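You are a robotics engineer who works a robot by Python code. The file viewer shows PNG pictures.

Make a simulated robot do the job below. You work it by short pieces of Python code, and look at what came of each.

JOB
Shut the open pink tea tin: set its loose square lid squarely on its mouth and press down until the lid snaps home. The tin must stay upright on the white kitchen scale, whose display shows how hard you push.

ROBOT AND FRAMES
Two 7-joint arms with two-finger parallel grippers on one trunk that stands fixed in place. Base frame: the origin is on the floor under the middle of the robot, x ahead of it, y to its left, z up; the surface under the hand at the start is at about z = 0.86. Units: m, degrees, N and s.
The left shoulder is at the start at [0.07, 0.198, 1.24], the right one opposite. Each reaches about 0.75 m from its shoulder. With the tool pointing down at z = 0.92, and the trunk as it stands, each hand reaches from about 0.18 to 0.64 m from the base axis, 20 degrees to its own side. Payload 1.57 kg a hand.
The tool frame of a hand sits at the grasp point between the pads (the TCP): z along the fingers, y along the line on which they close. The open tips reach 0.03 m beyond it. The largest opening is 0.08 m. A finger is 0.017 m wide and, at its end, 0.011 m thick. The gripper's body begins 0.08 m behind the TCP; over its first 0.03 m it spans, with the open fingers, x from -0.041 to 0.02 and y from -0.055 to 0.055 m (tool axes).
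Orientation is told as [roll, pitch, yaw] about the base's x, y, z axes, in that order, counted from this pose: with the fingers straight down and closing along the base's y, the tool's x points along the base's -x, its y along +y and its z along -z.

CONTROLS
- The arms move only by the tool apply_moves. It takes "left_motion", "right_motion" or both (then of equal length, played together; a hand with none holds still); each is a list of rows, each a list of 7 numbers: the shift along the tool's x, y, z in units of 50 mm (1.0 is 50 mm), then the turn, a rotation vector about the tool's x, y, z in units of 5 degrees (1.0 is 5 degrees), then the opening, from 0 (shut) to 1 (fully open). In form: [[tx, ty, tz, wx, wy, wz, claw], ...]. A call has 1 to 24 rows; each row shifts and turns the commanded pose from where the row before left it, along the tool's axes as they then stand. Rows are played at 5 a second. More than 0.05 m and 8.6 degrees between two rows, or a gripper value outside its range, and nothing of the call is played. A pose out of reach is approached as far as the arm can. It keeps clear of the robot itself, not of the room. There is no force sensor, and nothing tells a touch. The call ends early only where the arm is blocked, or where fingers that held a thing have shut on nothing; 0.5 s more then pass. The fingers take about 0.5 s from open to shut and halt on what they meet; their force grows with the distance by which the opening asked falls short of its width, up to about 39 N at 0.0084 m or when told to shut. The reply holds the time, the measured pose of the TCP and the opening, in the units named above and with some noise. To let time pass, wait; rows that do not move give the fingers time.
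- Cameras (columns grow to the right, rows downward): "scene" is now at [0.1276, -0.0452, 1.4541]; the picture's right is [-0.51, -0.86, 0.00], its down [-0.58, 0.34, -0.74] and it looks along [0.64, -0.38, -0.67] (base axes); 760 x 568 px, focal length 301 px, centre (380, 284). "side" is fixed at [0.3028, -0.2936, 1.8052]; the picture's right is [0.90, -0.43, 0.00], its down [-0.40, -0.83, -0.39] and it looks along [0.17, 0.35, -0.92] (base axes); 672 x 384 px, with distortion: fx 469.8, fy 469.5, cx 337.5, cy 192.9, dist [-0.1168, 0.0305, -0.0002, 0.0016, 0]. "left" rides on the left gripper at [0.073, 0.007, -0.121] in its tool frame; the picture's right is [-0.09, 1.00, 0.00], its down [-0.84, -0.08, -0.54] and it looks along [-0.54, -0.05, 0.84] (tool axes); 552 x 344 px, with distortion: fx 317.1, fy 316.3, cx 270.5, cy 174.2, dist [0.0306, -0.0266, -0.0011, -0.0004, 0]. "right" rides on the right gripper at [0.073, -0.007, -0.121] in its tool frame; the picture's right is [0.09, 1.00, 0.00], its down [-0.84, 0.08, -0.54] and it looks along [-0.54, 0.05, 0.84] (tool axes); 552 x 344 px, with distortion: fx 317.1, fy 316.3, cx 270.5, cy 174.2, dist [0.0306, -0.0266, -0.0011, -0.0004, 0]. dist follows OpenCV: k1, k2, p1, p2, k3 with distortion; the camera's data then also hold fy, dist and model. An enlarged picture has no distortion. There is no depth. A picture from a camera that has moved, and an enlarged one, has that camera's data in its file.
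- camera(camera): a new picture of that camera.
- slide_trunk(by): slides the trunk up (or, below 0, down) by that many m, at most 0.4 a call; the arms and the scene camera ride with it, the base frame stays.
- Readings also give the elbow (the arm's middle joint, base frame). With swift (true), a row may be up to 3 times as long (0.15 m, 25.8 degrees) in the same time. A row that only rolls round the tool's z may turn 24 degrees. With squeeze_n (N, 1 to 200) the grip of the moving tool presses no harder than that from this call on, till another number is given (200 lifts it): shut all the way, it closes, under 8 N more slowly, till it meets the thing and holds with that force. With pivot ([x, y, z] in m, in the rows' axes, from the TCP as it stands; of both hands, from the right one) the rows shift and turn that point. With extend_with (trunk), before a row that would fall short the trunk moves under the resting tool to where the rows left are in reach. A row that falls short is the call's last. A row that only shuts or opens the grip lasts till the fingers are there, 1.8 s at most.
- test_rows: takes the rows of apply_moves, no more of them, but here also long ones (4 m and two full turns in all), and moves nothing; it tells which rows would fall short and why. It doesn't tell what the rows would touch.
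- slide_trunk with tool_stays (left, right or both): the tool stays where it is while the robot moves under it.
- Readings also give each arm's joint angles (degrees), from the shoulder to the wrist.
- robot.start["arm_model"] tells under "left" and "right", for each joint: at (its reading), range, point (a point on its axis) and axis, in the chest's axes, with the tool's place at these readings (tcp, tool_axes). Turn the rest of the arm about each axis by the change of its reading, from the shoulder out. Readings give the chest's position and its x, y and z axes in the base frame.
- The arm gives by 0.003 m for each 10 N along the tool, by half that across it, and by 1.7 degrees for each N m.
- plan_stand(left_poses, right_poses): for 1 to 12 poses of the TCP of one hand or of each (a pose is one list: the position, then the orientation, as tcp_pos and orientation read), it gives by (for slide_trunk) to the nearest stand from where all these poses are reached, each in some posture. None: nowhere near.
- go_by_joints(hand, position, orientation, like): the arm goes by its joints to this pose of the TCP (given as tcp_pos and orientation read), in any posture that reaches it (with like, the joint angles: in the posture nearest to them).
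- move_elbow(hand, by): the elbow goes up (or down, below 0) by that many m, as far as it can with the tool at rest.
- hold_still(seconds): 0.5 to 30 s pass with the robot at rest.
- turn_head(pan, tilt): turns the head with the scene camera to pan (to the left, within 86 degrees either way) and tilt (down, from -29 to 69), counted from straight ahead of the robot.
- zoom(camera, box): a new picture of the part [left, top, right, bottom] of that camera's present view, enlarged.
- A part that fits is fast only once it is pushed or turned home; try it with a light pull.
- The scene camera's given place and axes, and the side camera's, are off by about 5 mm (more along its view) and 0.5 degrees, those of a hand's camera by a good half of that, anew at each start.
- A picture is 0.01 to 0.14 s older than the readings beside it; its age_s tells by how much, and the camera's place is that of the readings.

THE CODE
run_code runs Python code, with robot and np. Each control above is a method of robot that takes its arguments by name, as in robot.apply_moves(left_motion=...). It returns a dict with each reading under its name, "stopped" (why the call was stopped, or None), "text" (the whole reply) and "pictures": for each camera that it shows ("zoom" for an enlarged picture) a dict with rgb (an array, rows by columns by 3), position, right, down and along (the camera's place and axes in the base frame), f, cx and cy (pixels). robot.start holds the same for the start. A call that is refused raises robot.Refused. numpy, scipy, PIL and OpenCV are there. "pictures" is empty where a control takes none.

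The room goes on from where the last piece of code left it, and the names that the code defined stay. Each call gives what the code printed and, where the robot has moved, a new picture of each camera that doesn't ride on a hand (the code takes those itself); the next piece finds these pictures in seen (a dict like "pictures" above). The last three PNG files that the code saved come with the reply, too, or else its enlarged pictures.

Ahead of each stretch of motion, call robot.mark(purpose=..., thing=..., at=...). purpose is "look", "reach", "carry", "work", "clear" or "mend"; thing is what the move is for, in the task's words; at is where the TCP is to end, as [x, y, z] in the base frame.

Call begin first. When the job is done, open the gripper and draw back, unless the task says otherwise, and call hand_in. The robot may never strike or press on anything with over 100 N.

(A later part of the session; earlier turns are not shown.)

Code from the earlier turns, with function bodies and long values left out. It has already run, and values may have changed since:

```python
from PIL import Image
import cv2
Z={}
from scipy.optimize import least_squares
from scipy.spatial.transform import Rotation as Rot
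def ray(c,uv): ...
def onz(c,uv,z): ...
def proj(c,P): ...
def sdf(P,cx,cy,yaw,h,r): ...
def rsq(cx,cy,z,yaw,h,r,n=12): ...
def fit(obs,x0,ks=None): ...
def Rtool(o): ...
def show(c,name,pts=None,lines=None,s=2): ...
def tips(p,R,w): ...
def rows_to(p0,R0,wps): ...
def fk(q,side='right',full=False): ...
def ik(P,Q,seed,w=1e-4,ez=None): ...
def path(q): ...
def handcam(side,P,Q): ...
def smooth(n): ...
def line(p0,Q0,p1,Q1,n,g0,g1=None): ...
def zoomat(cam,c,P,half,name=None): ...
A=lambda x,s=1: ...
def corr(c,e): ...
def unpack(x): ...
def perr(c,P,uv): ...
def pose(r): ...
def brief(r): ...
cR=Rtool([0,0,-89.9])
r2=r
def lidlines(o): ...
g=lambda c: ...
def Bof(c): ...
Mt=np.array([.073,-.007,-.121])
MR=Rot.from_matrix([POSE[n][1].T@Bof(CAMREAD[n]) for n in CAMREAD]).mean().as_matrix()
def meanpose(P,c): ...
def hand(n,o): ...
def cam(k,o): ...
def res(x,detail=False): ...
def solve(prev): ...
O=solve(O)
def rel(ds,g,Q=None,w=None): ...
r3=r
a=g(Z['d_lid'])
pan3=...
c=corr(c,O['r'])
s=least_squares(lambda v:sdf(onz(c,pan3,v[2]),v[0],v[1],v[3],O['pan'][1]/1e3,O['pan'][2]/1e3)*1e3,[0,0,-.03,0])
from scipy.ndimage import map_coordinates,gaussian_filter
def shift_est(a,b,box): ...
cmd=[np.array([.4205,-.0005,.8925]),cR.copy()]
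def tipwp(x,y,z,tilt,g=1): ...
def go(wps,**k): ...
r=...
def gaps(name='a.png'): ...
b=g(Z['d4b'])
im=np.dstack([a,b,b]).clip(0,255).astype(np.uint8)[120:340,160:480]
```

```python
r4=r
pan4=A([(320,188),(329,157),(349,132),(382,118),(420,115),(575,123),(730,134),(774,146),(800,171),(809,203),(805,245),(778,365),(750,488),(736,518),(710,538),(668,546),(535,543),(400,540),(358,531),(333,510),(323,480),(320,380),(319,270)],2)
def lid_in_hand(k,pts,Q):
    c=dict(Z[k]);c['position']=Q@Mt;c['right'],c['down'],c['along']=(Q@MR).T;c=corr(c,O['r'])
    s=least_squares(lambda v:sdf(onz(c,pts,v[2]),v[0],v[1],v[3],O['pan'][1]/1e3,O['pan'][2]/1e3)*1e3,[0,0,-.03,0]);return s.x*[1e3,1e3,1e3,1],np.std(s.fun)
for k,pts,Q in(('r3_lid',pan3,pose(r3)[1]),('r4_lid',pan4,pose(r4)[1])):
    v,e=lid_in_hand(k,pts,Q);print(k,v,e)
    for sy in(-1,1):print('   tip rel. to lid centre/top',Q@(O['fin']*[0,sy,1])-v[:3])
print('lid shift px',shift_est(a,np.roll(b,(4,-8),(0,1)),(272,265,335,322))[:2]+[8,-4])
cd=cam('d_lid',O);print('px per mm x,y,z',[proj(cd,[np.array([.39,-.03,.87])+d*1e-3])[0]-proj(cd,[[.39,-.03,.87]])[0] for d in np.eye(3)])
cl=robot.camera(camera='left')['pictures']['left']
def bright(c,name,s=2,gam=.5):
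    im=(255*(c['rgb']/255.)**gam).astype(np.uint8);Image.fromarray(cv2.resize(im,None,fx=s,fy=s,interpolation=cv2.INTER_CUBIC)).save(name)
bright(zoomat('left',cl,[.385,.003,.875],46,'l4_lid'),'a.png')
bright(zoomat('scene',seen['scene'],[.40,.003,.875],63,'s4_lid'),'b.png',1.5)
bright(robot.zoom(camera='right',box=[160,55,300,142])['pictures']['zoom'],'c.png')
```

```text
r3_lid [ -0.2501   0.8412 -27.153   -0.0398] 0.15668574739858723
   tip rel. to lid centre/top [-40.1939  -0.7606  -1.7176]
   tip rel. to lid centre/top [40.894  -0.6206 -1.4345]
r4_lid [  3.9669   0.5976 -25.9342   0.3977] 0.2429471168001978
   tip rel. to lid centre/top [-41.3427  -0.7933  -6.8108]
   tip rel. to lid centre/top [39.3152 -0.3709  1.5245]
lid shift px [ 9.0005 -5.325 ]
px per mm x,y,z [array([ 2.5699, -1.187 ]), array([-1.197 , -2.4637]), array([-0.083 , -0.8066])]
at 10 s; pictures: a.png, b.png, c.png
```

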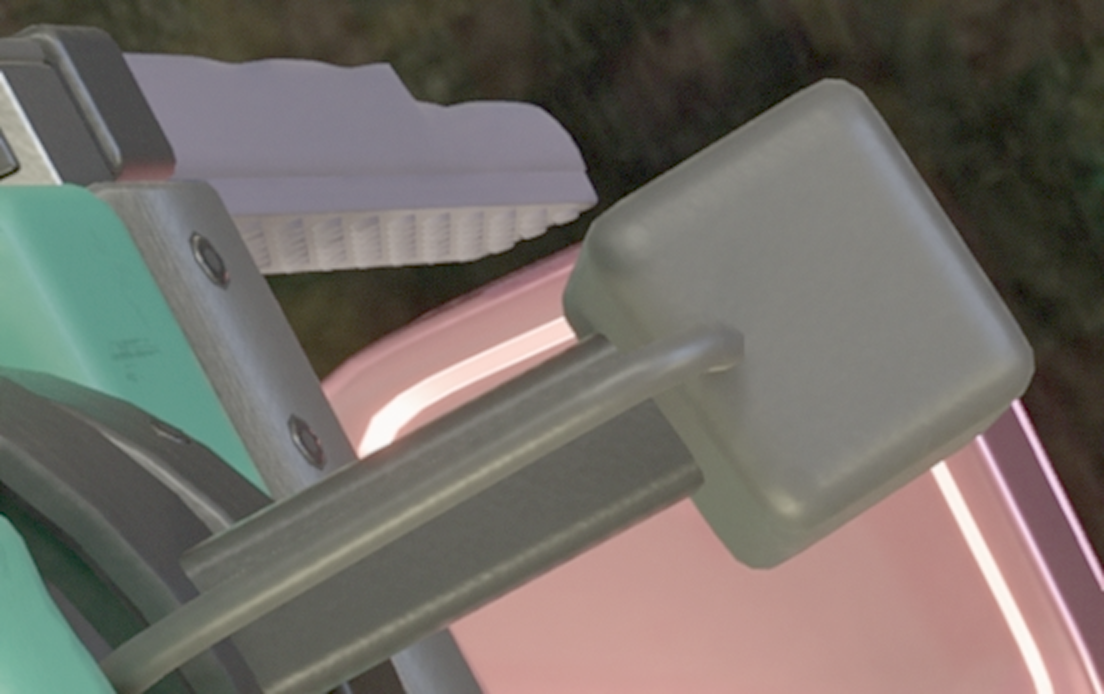

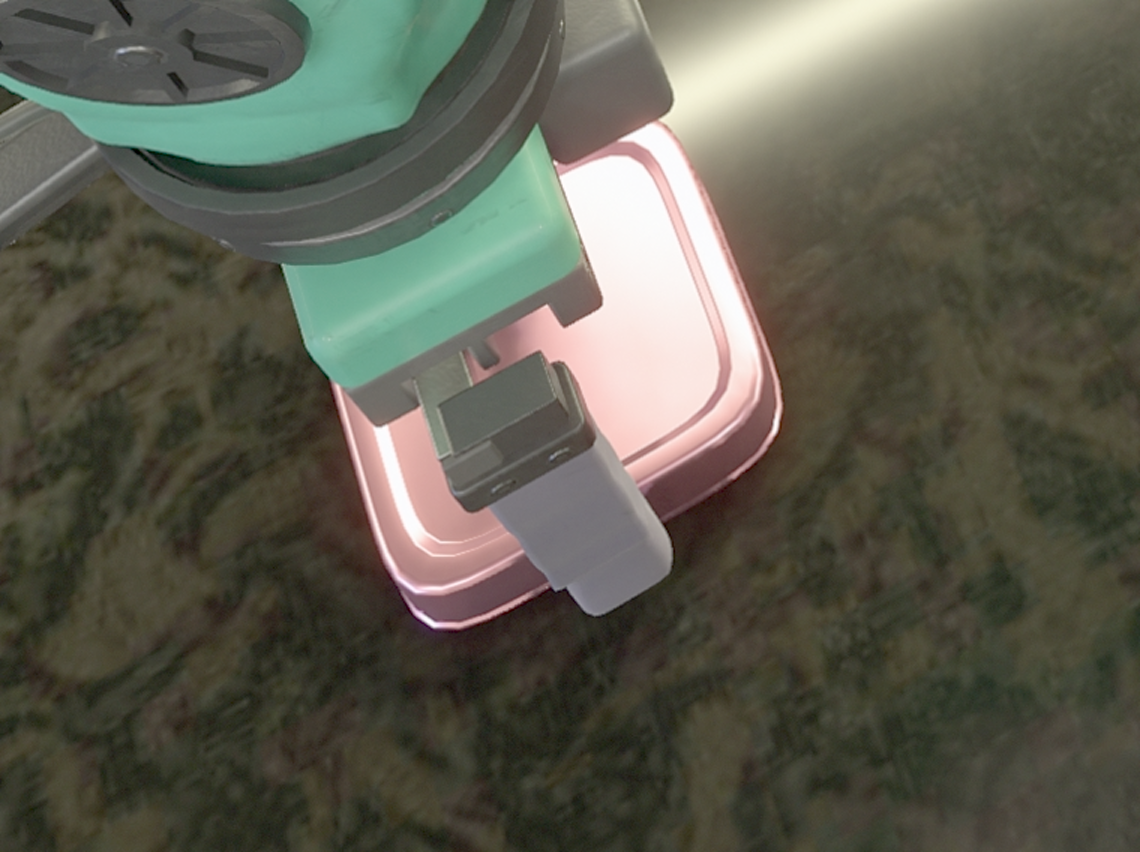

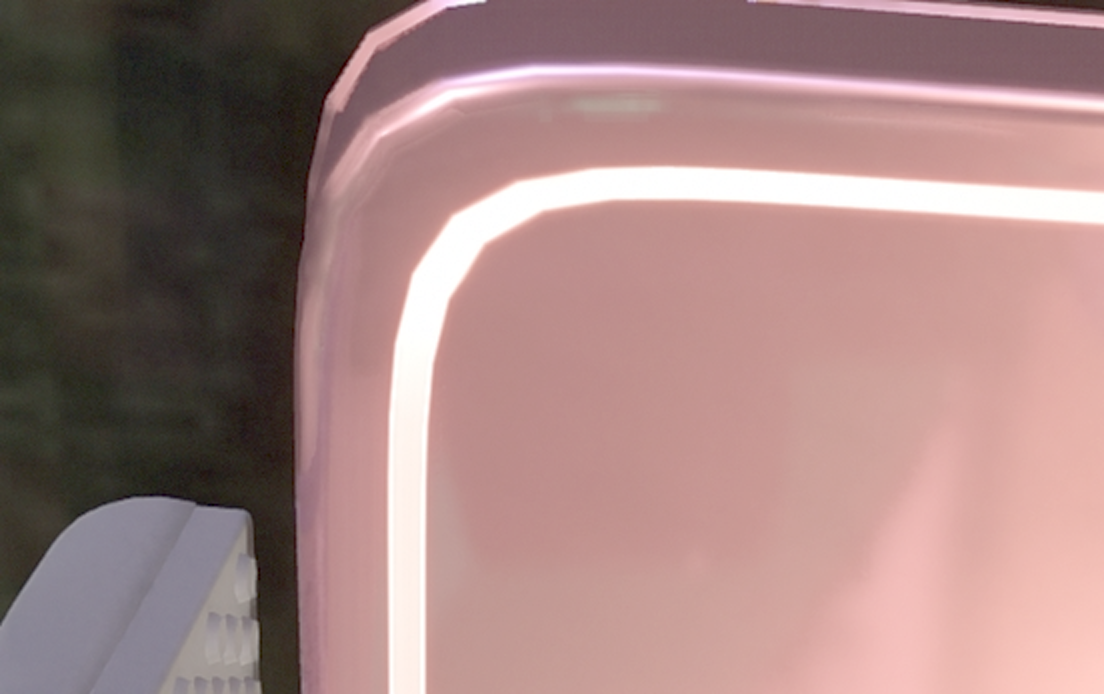

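```python
r=go([tipwp(.4236,0,.8755,-6),tipwp(.4243,0,.8755,-6)])
Z['r5_a'],Z['r5_b']=gaps()
b0=b;Z['d5b']=robot.zoom(camera='side',box=[285,195,370,260])['pictures']['zoom'];b=g(Z['d5b'])
im=np.dstack([b0,b,b]).clip(0,255).astype(np.uint8)[120:340,160:480]
Image.fromarray(cv2.resize(im,None,fx=3,fy=3,interpolation=cv2.INTER_CUBIC)).save('c.png')
```

```text
None 11.2 [0.421, -0.0002, 0.9049] [5.9, -0.1, -89.8] 0.0798 [68.2, 22.1, -84.6, 85.4, -115.5, 82.8, -26.6] [0.0035, 0.001, 1.2393]
cmd [0.4214 0.     0.9033]
at 11 s; pictures: scene, side, a.png, c.png
```

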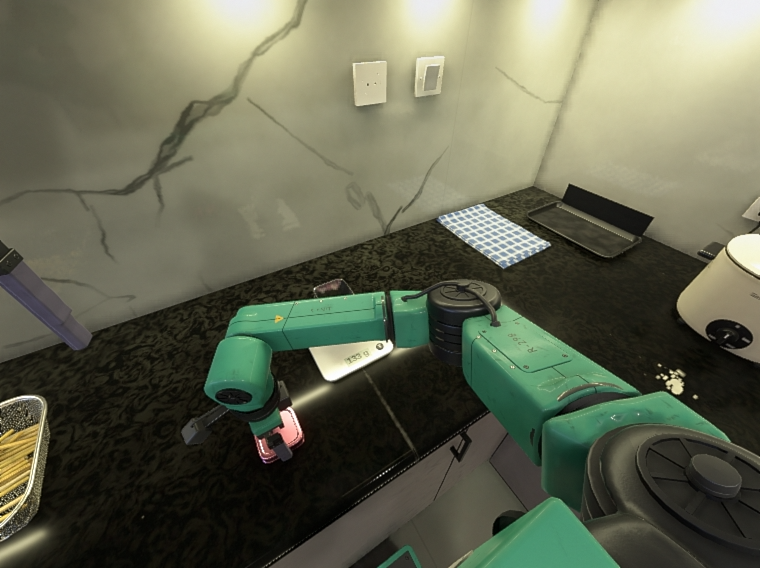

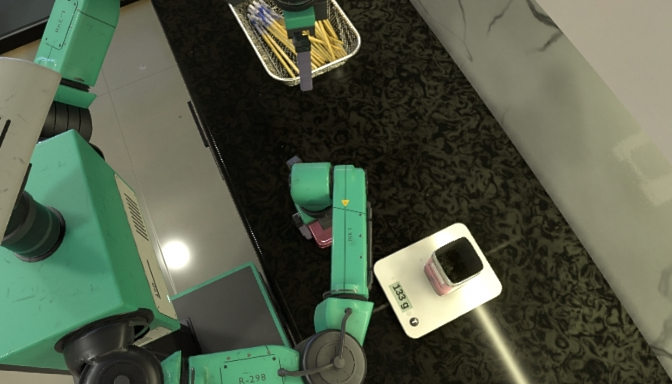

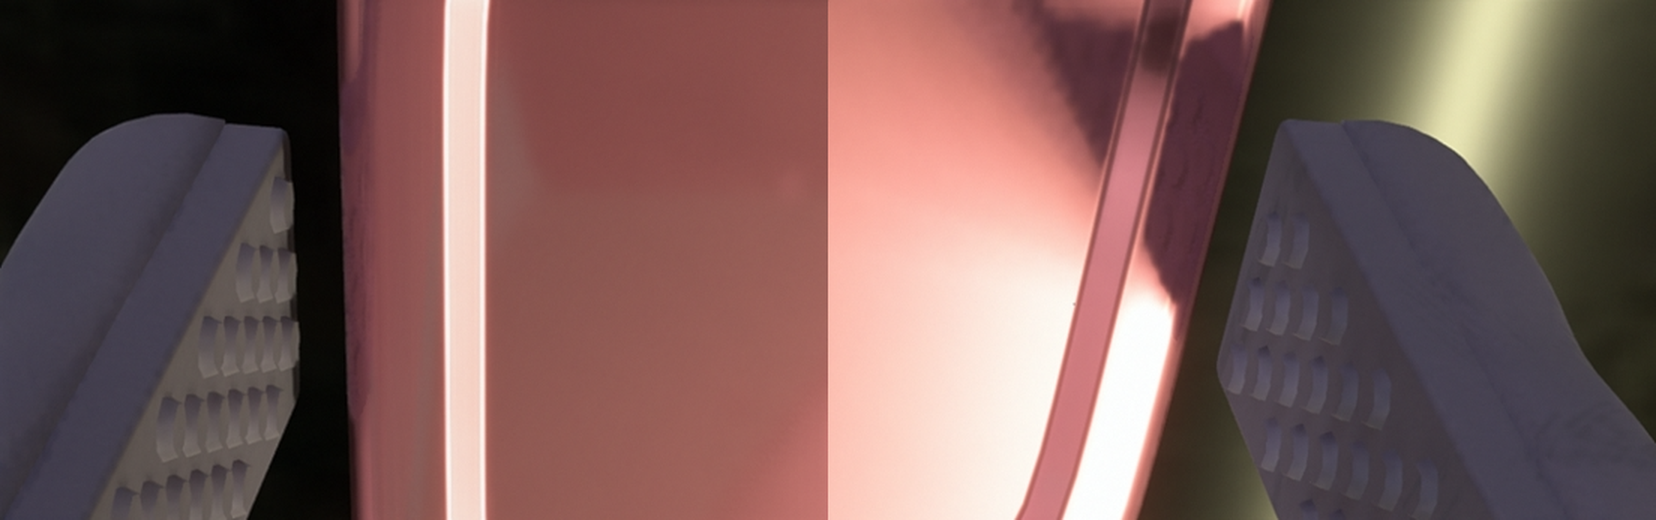

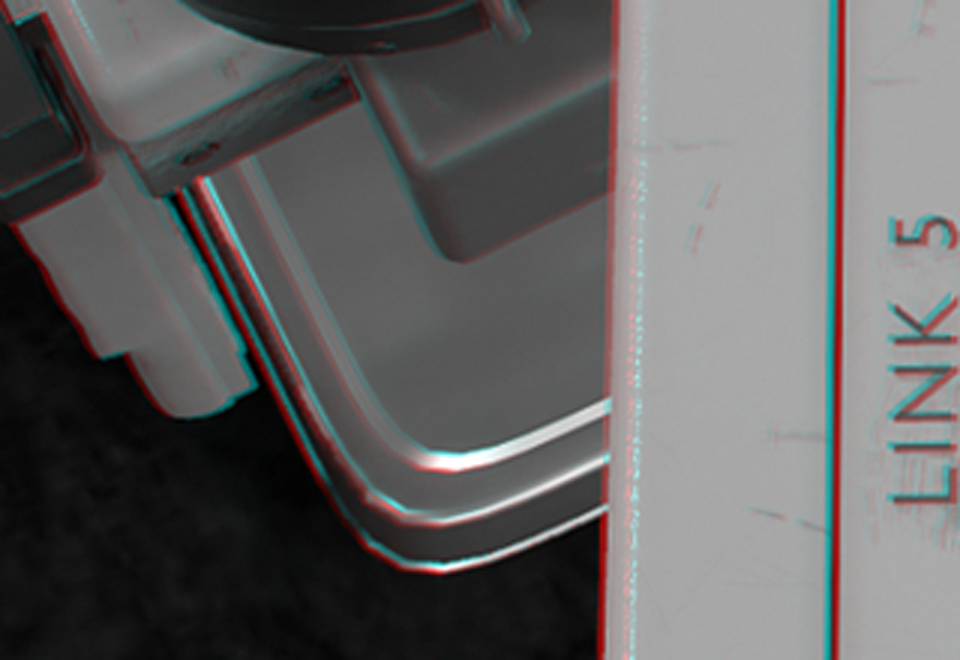

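```python
robot.mark(purpose='mend',thing='square lid',at=[.4245,.044,.894])
r=go([tipwp(.4225,.006,.8765,-6),tipwp(.4225,.025,.8765,-6),tipwp(.423,.046,.8765,-6),tipwp(.424,.054,.875,-4),tipwp(.4245,.055,.870,-1.5),tipwp(.4245,.054,.866,0),tipwp(.4245,.050,.866,0),tipwp(.4245,.046,.866,0)])
Z['r6_lid']=robot.zoom(camera='right',box=[140,95,410,265])['pictures']['zoom'];bright(Z['r6_lid'],'a.png',gam=.75)
b0=b;Z['d6b']=robot.zoom(camera='side',box=[285,195,370,260])['pictures']['zoom'];b=g(Z['d6b'])
def sidediff(b0,b,name='c.png'):
    im=np.dstack([b0,b,b]).clip(0,255).astype(np.uint8)[120:384,160:520]
    Image.fromarray(cv2.resize(im,None,fx=3,fy=3,interpolation=cv2.INTER_CUBIC)).save(name)
sidediff(b0,b)
```

```text
None 13.1 [0.4243, 0.045, 0.8944] [0.0, 0.0, -89.8] 0.0798 [67.1, 9.7, -83.3, 68.9, -112.1, 84.2, -31.2] [0.0037, 0.0011, 1.2393]
cmd [0.4245 0.046  0.894 ]
at 13 s; pictures: scene, side, a.png, c.png
```

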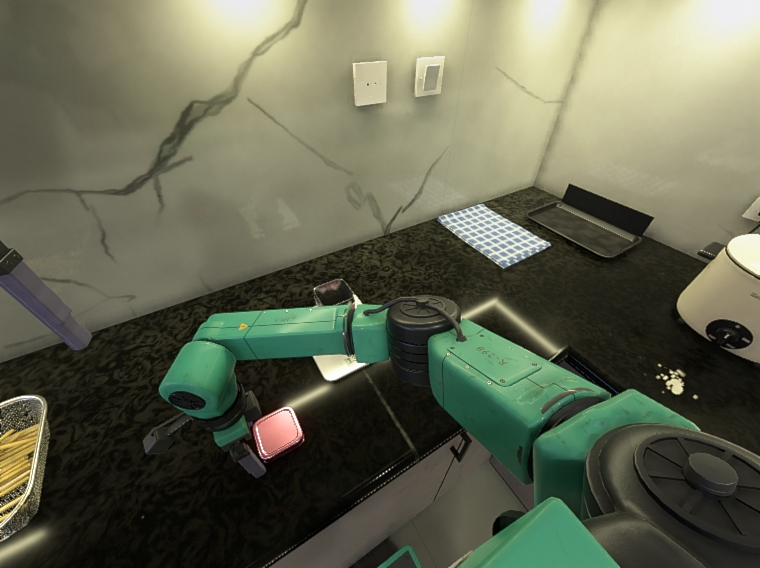

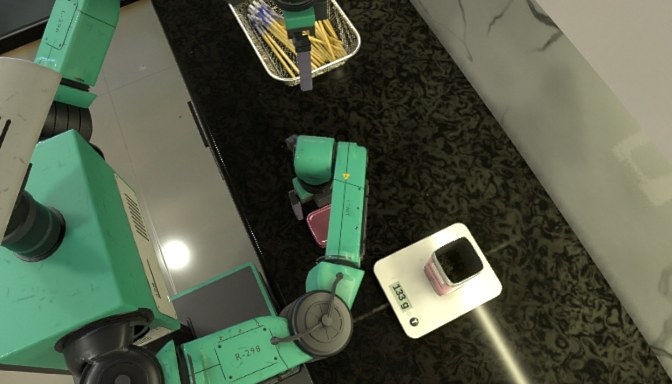

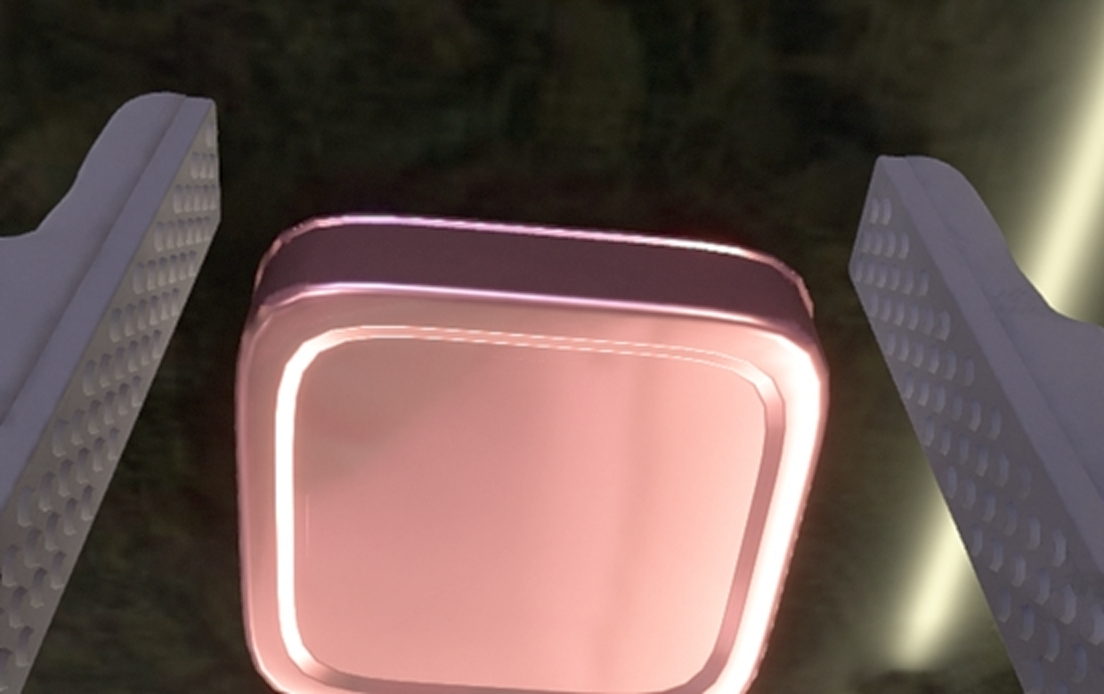

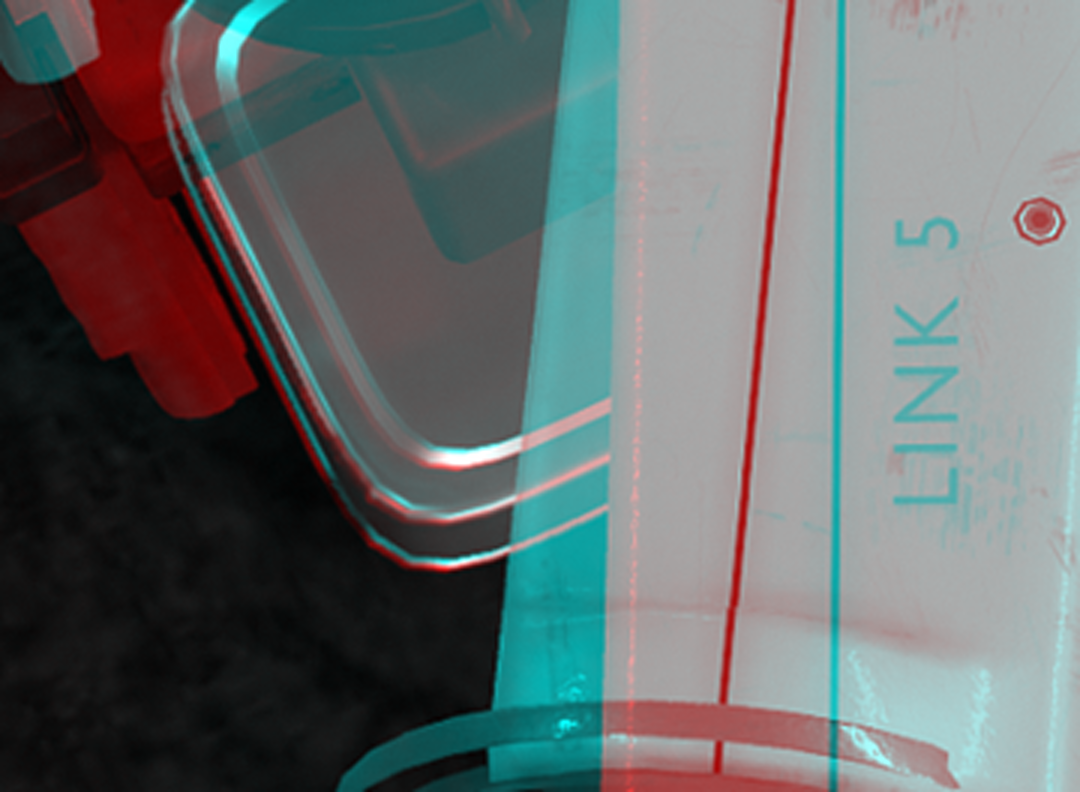

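```python
r6=r
pan6=A([(296,400),(305,372),(325,352),(358,340),(400,338),(540,350),(685,363),(733,373),(758,392),(767,420),(763,455),(742,555),(721,652),(708,678),(500,689),(380,680),(335,672),(307,655),(296,625),(294,550),(294,470)],2)
v,e=lid_in_hand('r6_lid',pan6,pose(r6)[1]);print(v,e)
def handframe_cam(k,Q):
    c=dict(Z[k]);c['position']=Q@Mt;c['right'],c['down'],c['along']=(Q@MR).T;return corr(c,O['r'])
def lidrings(v):
    x,y,z=v[:3]/1e3;return [rsq(x,y,z,v[3],.03039,.01056),rsq(x,y,z,v[3],.03765,.015),rsq(x,y,z-.0161,v[3],.03865,.016)]
show(handframe_cam('r6_lid',pose(r6)[1]),'a.png',lines=lidrings(v))
```

```text
[  1.3517 -46.2151 -15.8442   0.2261] 0.3283663464692883
at 13 s; pictures: a.png
```

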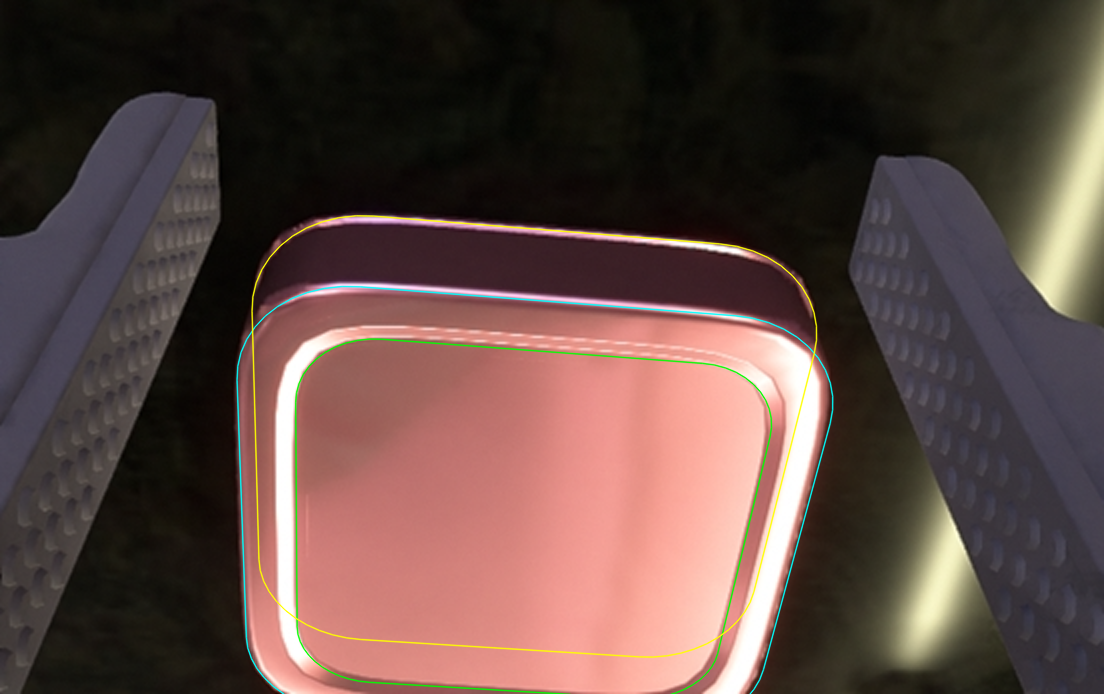

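```python
robot.mark(purpose='reach',thing='square lid',at=[.426,.034,.894])
r=go([tipwp(.4257,.043,.866,0),tipwp(.426,.040,.866,0),tipwp(.426,.037,.866,0),tipwp(.426,.034,.866,0)]);r7=r
Z['r7_lid']=robot.zoom(camera='right',box=[140,95,410,265])['pictures']['zoom'];bright(Z['r7_lid'],'a.png',gam=.75)
b0=b;Z['d7b']=robot.zoom(camera='side',box=[285,195,370,260])['pictures']['zoom'];b=g(Z['d7b']);sidediff(b0,b)
```

```text
None 14.4 [0.4255, 0.0336, 0.8933] [0.0, 0.0, -89.8] 0.0798 [67.1, 12.2, -83.3, 71.0, -111.9, 84.1, -31.6] [0.0037, 0.0012, 1.2393]
cmd [0.426 0.034 0.894]
at 14 s; pictures: scene, side, a.png, c.png
```

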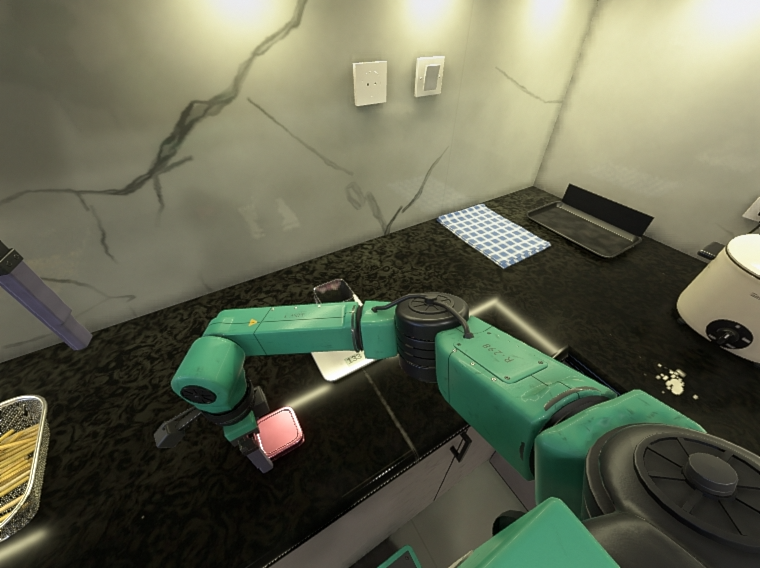

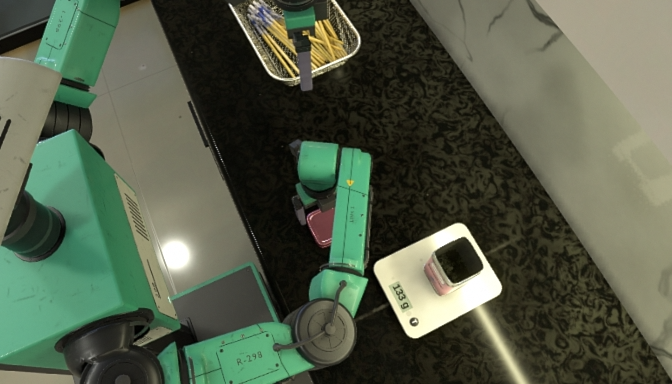

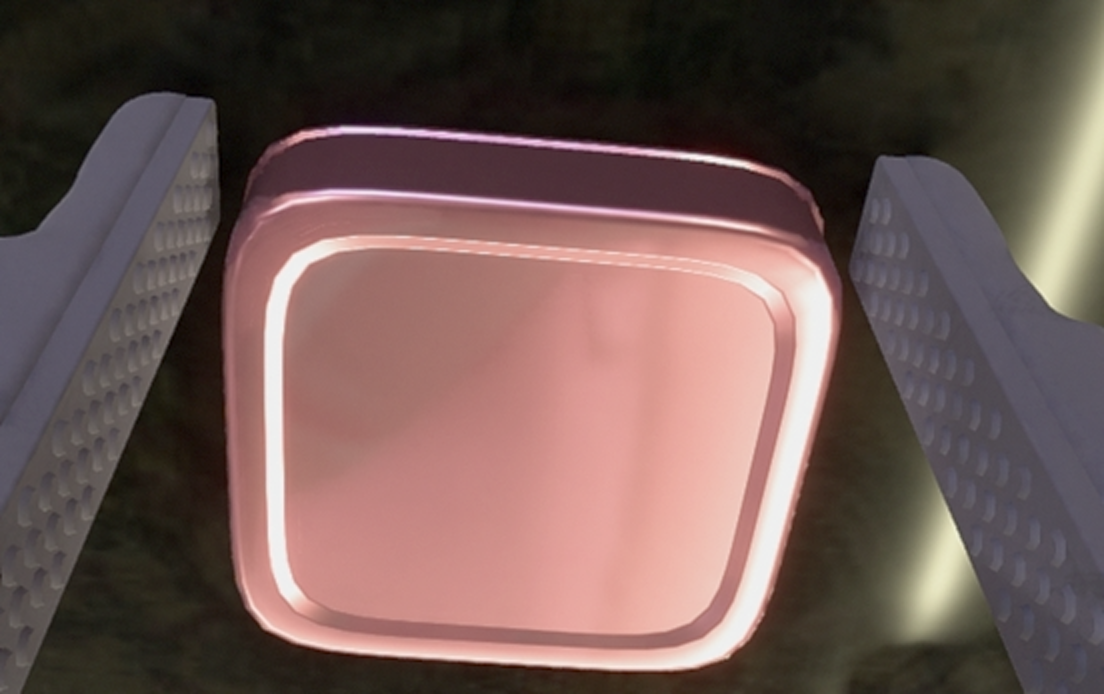

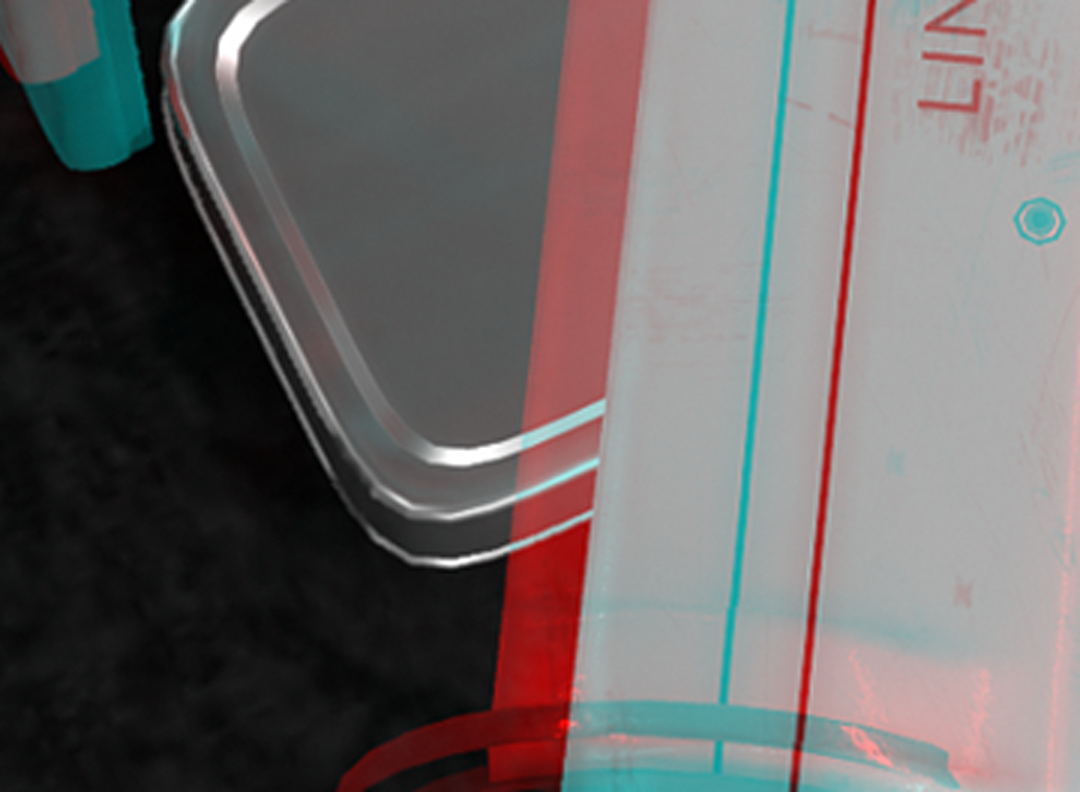

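```python
def sidepic():return g(robot.zoom(camera='side',box=[285,195,370,260])['pictures']['zoom'])
robot.mark(purpose='reach',thing='square lid',at=[.4262,.014,.894])
for ys in([.031,.0275,.024],[.021,.0175,.014]):
    r=go([tipwp(.4262,y,.866,0) for y in ys]);r8=r
    b0=b;b=sidepic();sft=shift_est(b0,b,(275,262,325,318));print(sft)
    if np.hypot(*sft[:2])>.5 or sft[2]<.8:break
Z['r8_lid']=robot.zoom(camera='right',box=[135,70,415,246])['pictures']['zoom'];bright(Z['r8_lid'],'a.png',gam=.75)
sidediff(b0,b)
```

```text
None 15.3 [0.4262, 0.0235, 0.8939] [0.0, 0.0, -89.8] 0.0798 [67.1, 14.4, -83.3, 72.7, -111.6, 84.0, -32.1] [0.0035, 0.0014, 1.2394]
cmd [0.4262 0.024  0.894 ]
[-0.1687 -0.371   0.8298  9.0365]
None 16.5 [0.426, 0.0148, 0.8948] [0.0, 0.0, -89.8] 0.0798 [67.0, 16.5, -83.4, 74.5, -111.4, 84.0, -32.3] [0.0037, 0.0012, 1.2393]
cmd [0.4262 0.014  0.894 ]
[-1.4909  4.8931  0.9099  6.1647]
at 17 s; pictures: scene, side, a.png, c.png
```

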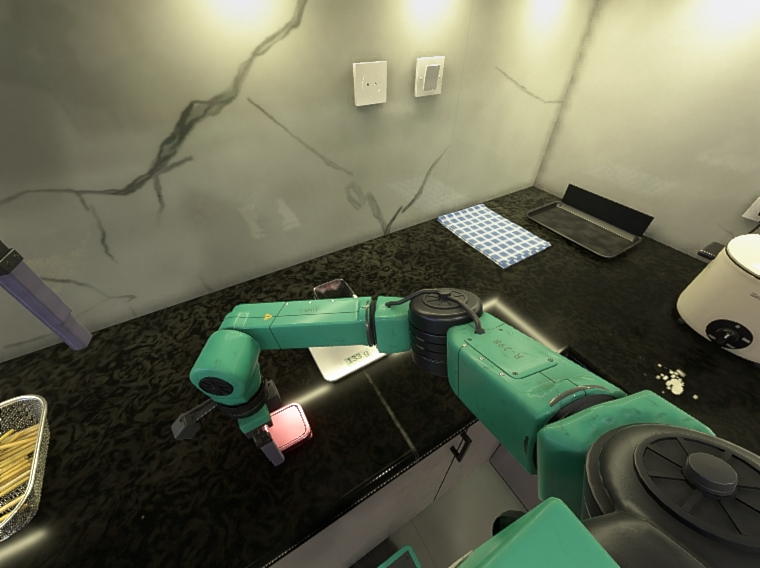

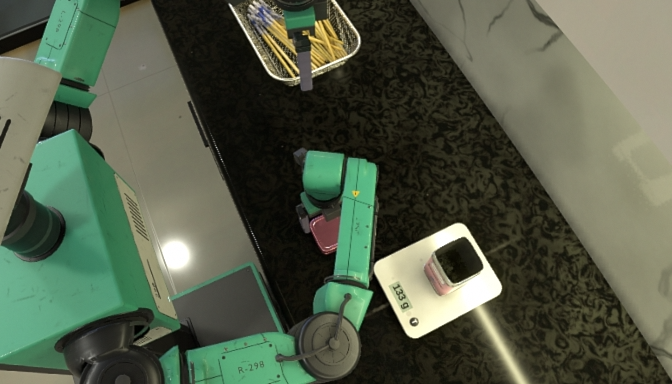

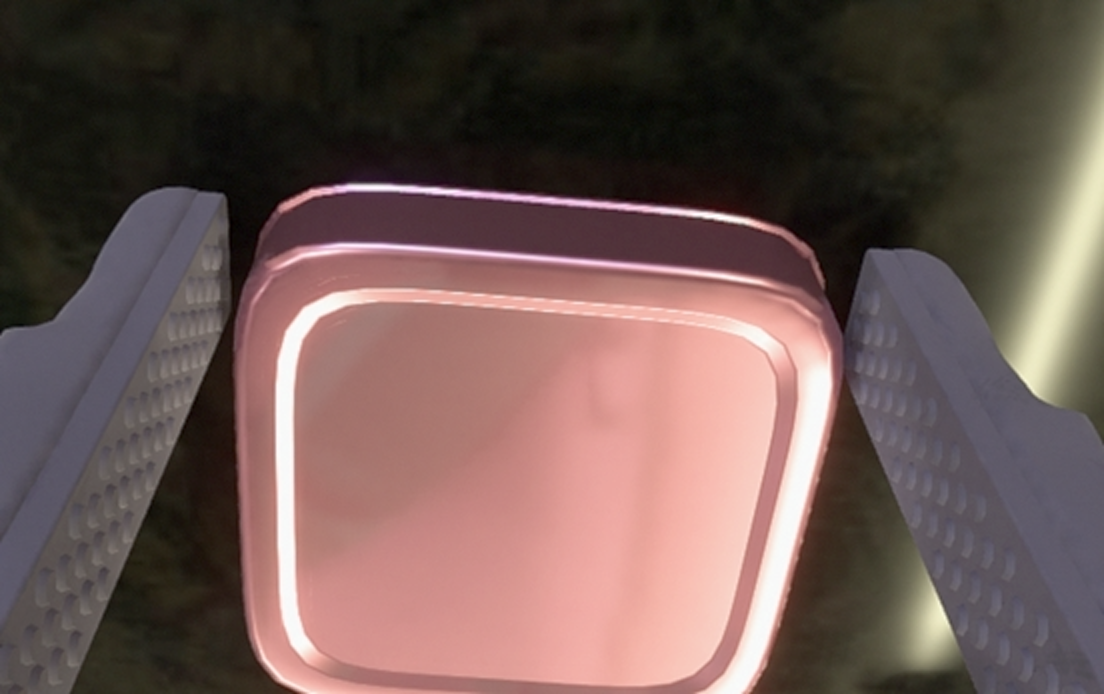

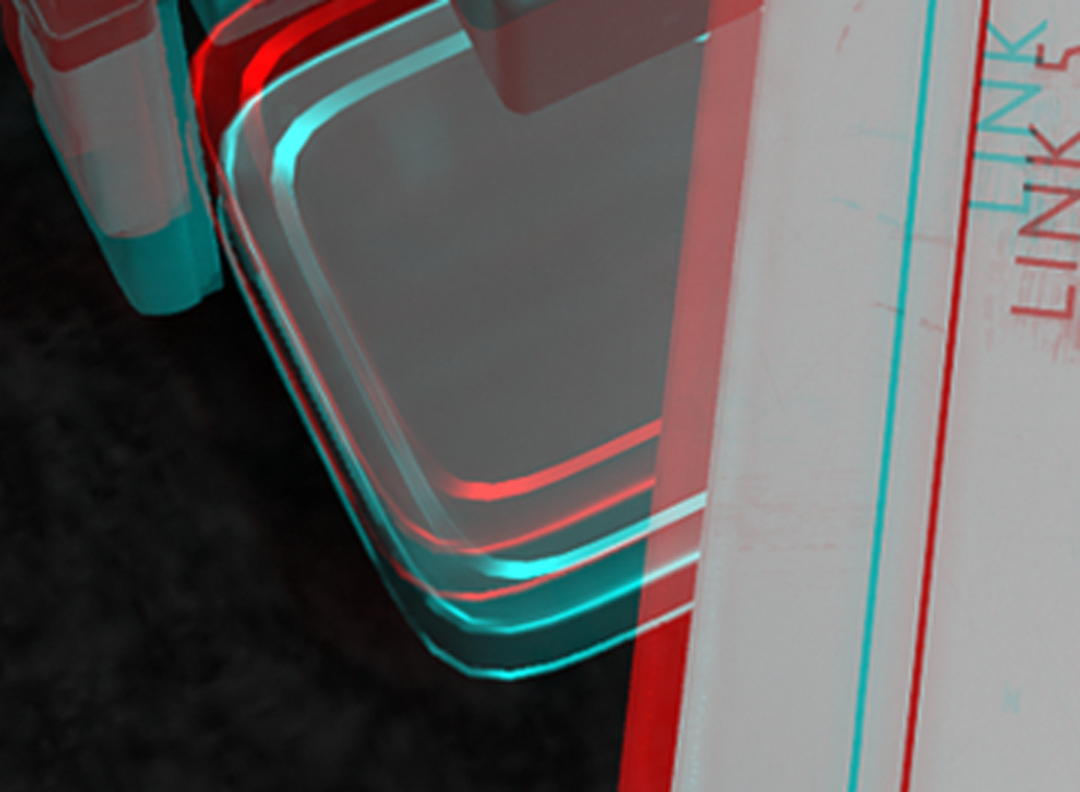

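```python
r=go([tipwp(.4262,.014,.866,0,0)],squeeze_n=20);r9=r
Z['r9_lid']=robot.zoom(camera='right',box=[135,80,415,256])['pictures']['zoom'];bright(Z['r9_lid'],'a.png',gam=.75)
b0=b;b=sidepic();sidediff(b0,b)
```

```text
None 17.4 [0.4265, 0.0146, 0.8951] [-0.2, -0.1, -89.7] 0.0785 [67.0, 16.4, -83.3, 74.2, -111.2, 84.1, -32.5] [0.0037, 0.0012, 1.2393]
cmd [0.4262 0.014  0.894 ]
at 17 s; pictures: scene, side, a.png, c.png
```

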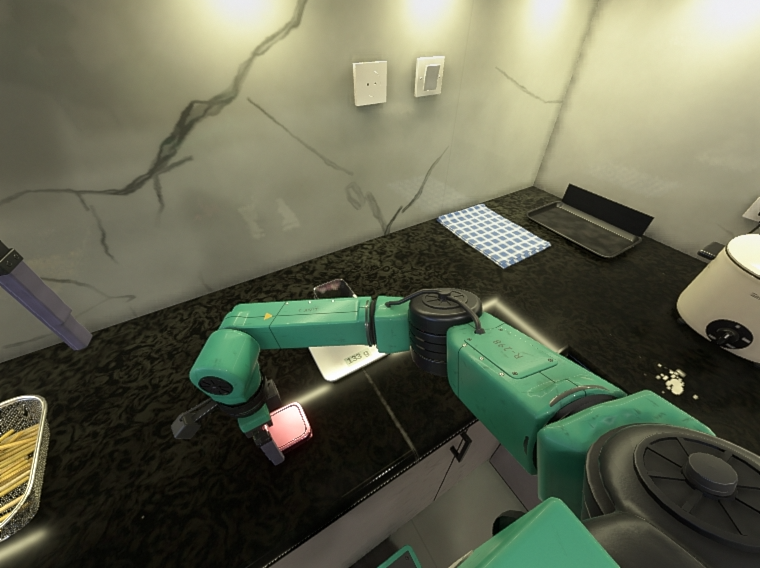

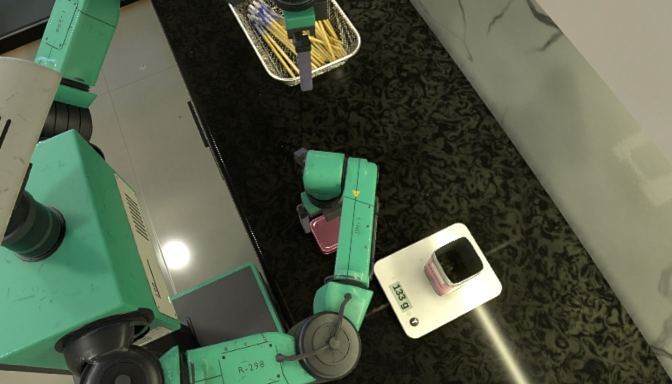

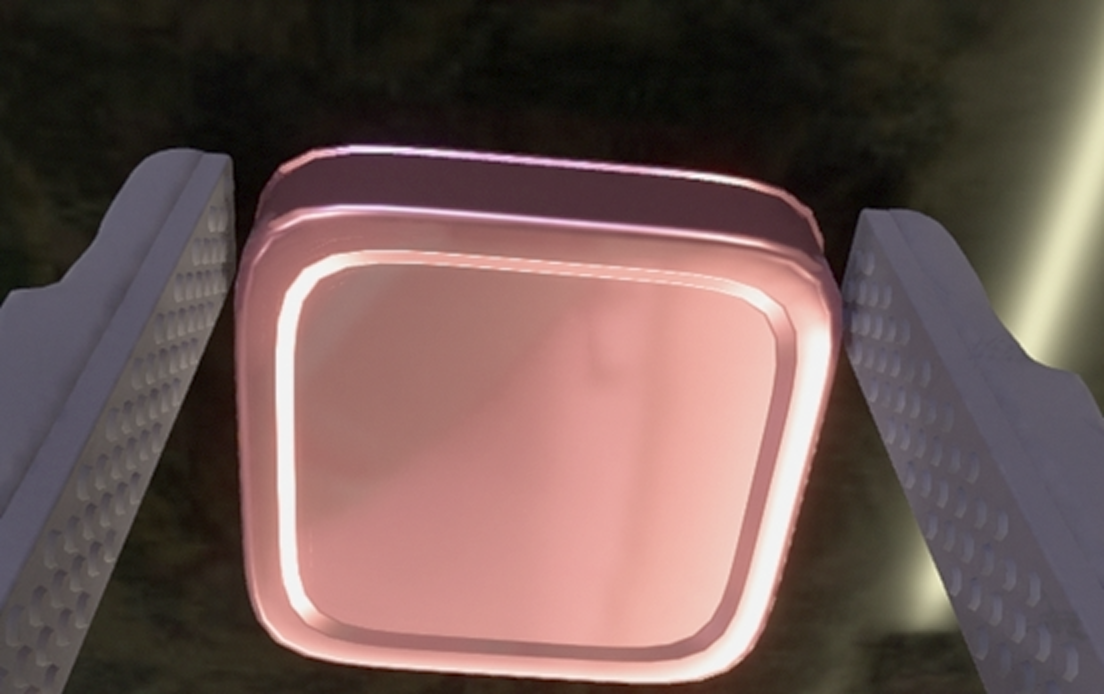

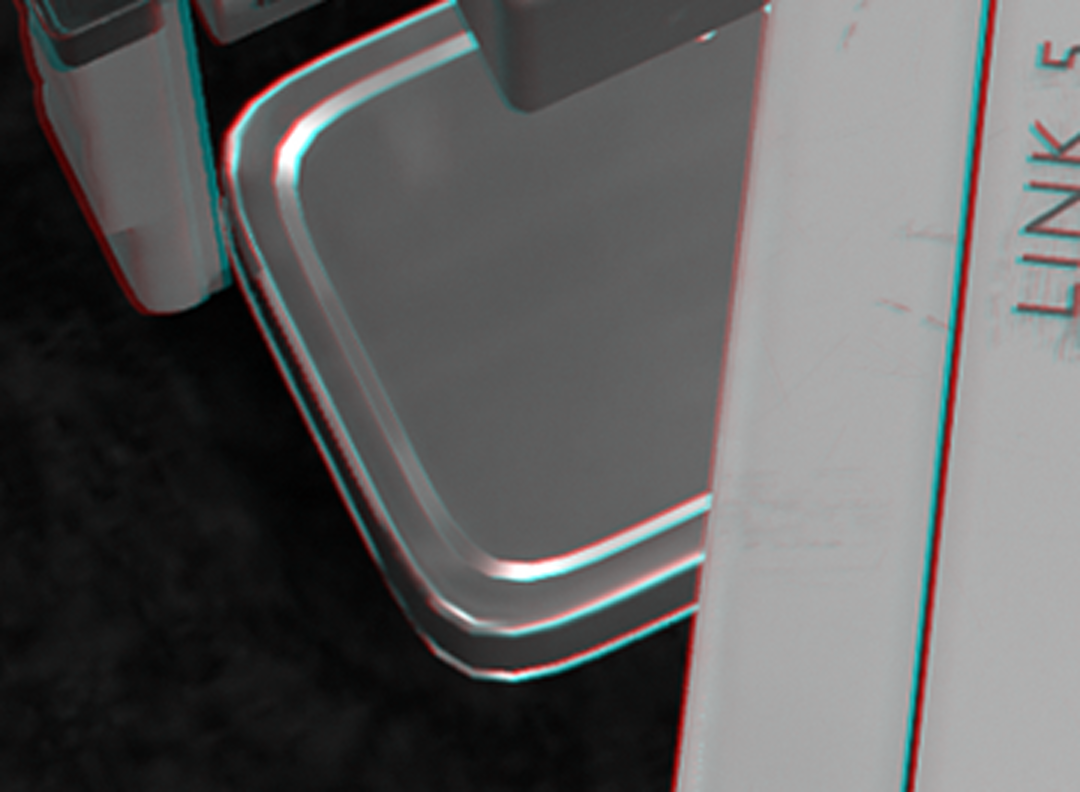

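```python
pan9=A([(296,332),(305,300),(325,278),(360,265),(400,263),(550,276),(695,289),(742,301),(768,322),(777,350),(773,388),(750,490),(727,598),(714,625),(690,642),(650,647),(515,638),(385,628),(340,620),(310,602),(298,572),(295,490),(294,410)],2)
print(lid_in_hand('r9_lid',pan9,pose(r9)[1]))
robot.mark(purpose='carry',thing='square lid',at=[.592,-.170,1.018])
r=go([tipwp(.4262,.014,.869,0,0),tipwp(.4262,.014,.877,0,0),tipwp(.4265,.0135,.888,0,0)]);r10=r
Z['r10_lid']=robot.zoom(camera='right',box=[135,80,415,256])['pictures']['zoom'];bright(Z['r10_lid'],'a.png',gam=.75)
def diff(k1,k2,name,s=2):
    u,w=g(Z[k1]),g(Z[k2]);Image.fromarray(cv2.resize(np.dstack([u,w,w]).astype(np.uint8),None,fx=s,fy=s,interpolation=cv2.INTER_CUBIC)).save(name)
diff('r9_lid','r10_lid','b.png')
```

```text
(array([  0.242 , -29.3763, -17.073 ,   0.3572]), np.float64(0.32473305010297426))
None 18.5 [0.4253, 0.0148, 0.9167] [-0.1, -0.1, -89.7] 0.0785 [69.0, 17.1, -82.3, 76.5, -109.9, 86.7, -31.5] [0.0036, 0.001, 1.2393]
cmd [0.4265 0.0135 0.916 ]
at 18 s; pictures: scene, side, a.png, b.png
```

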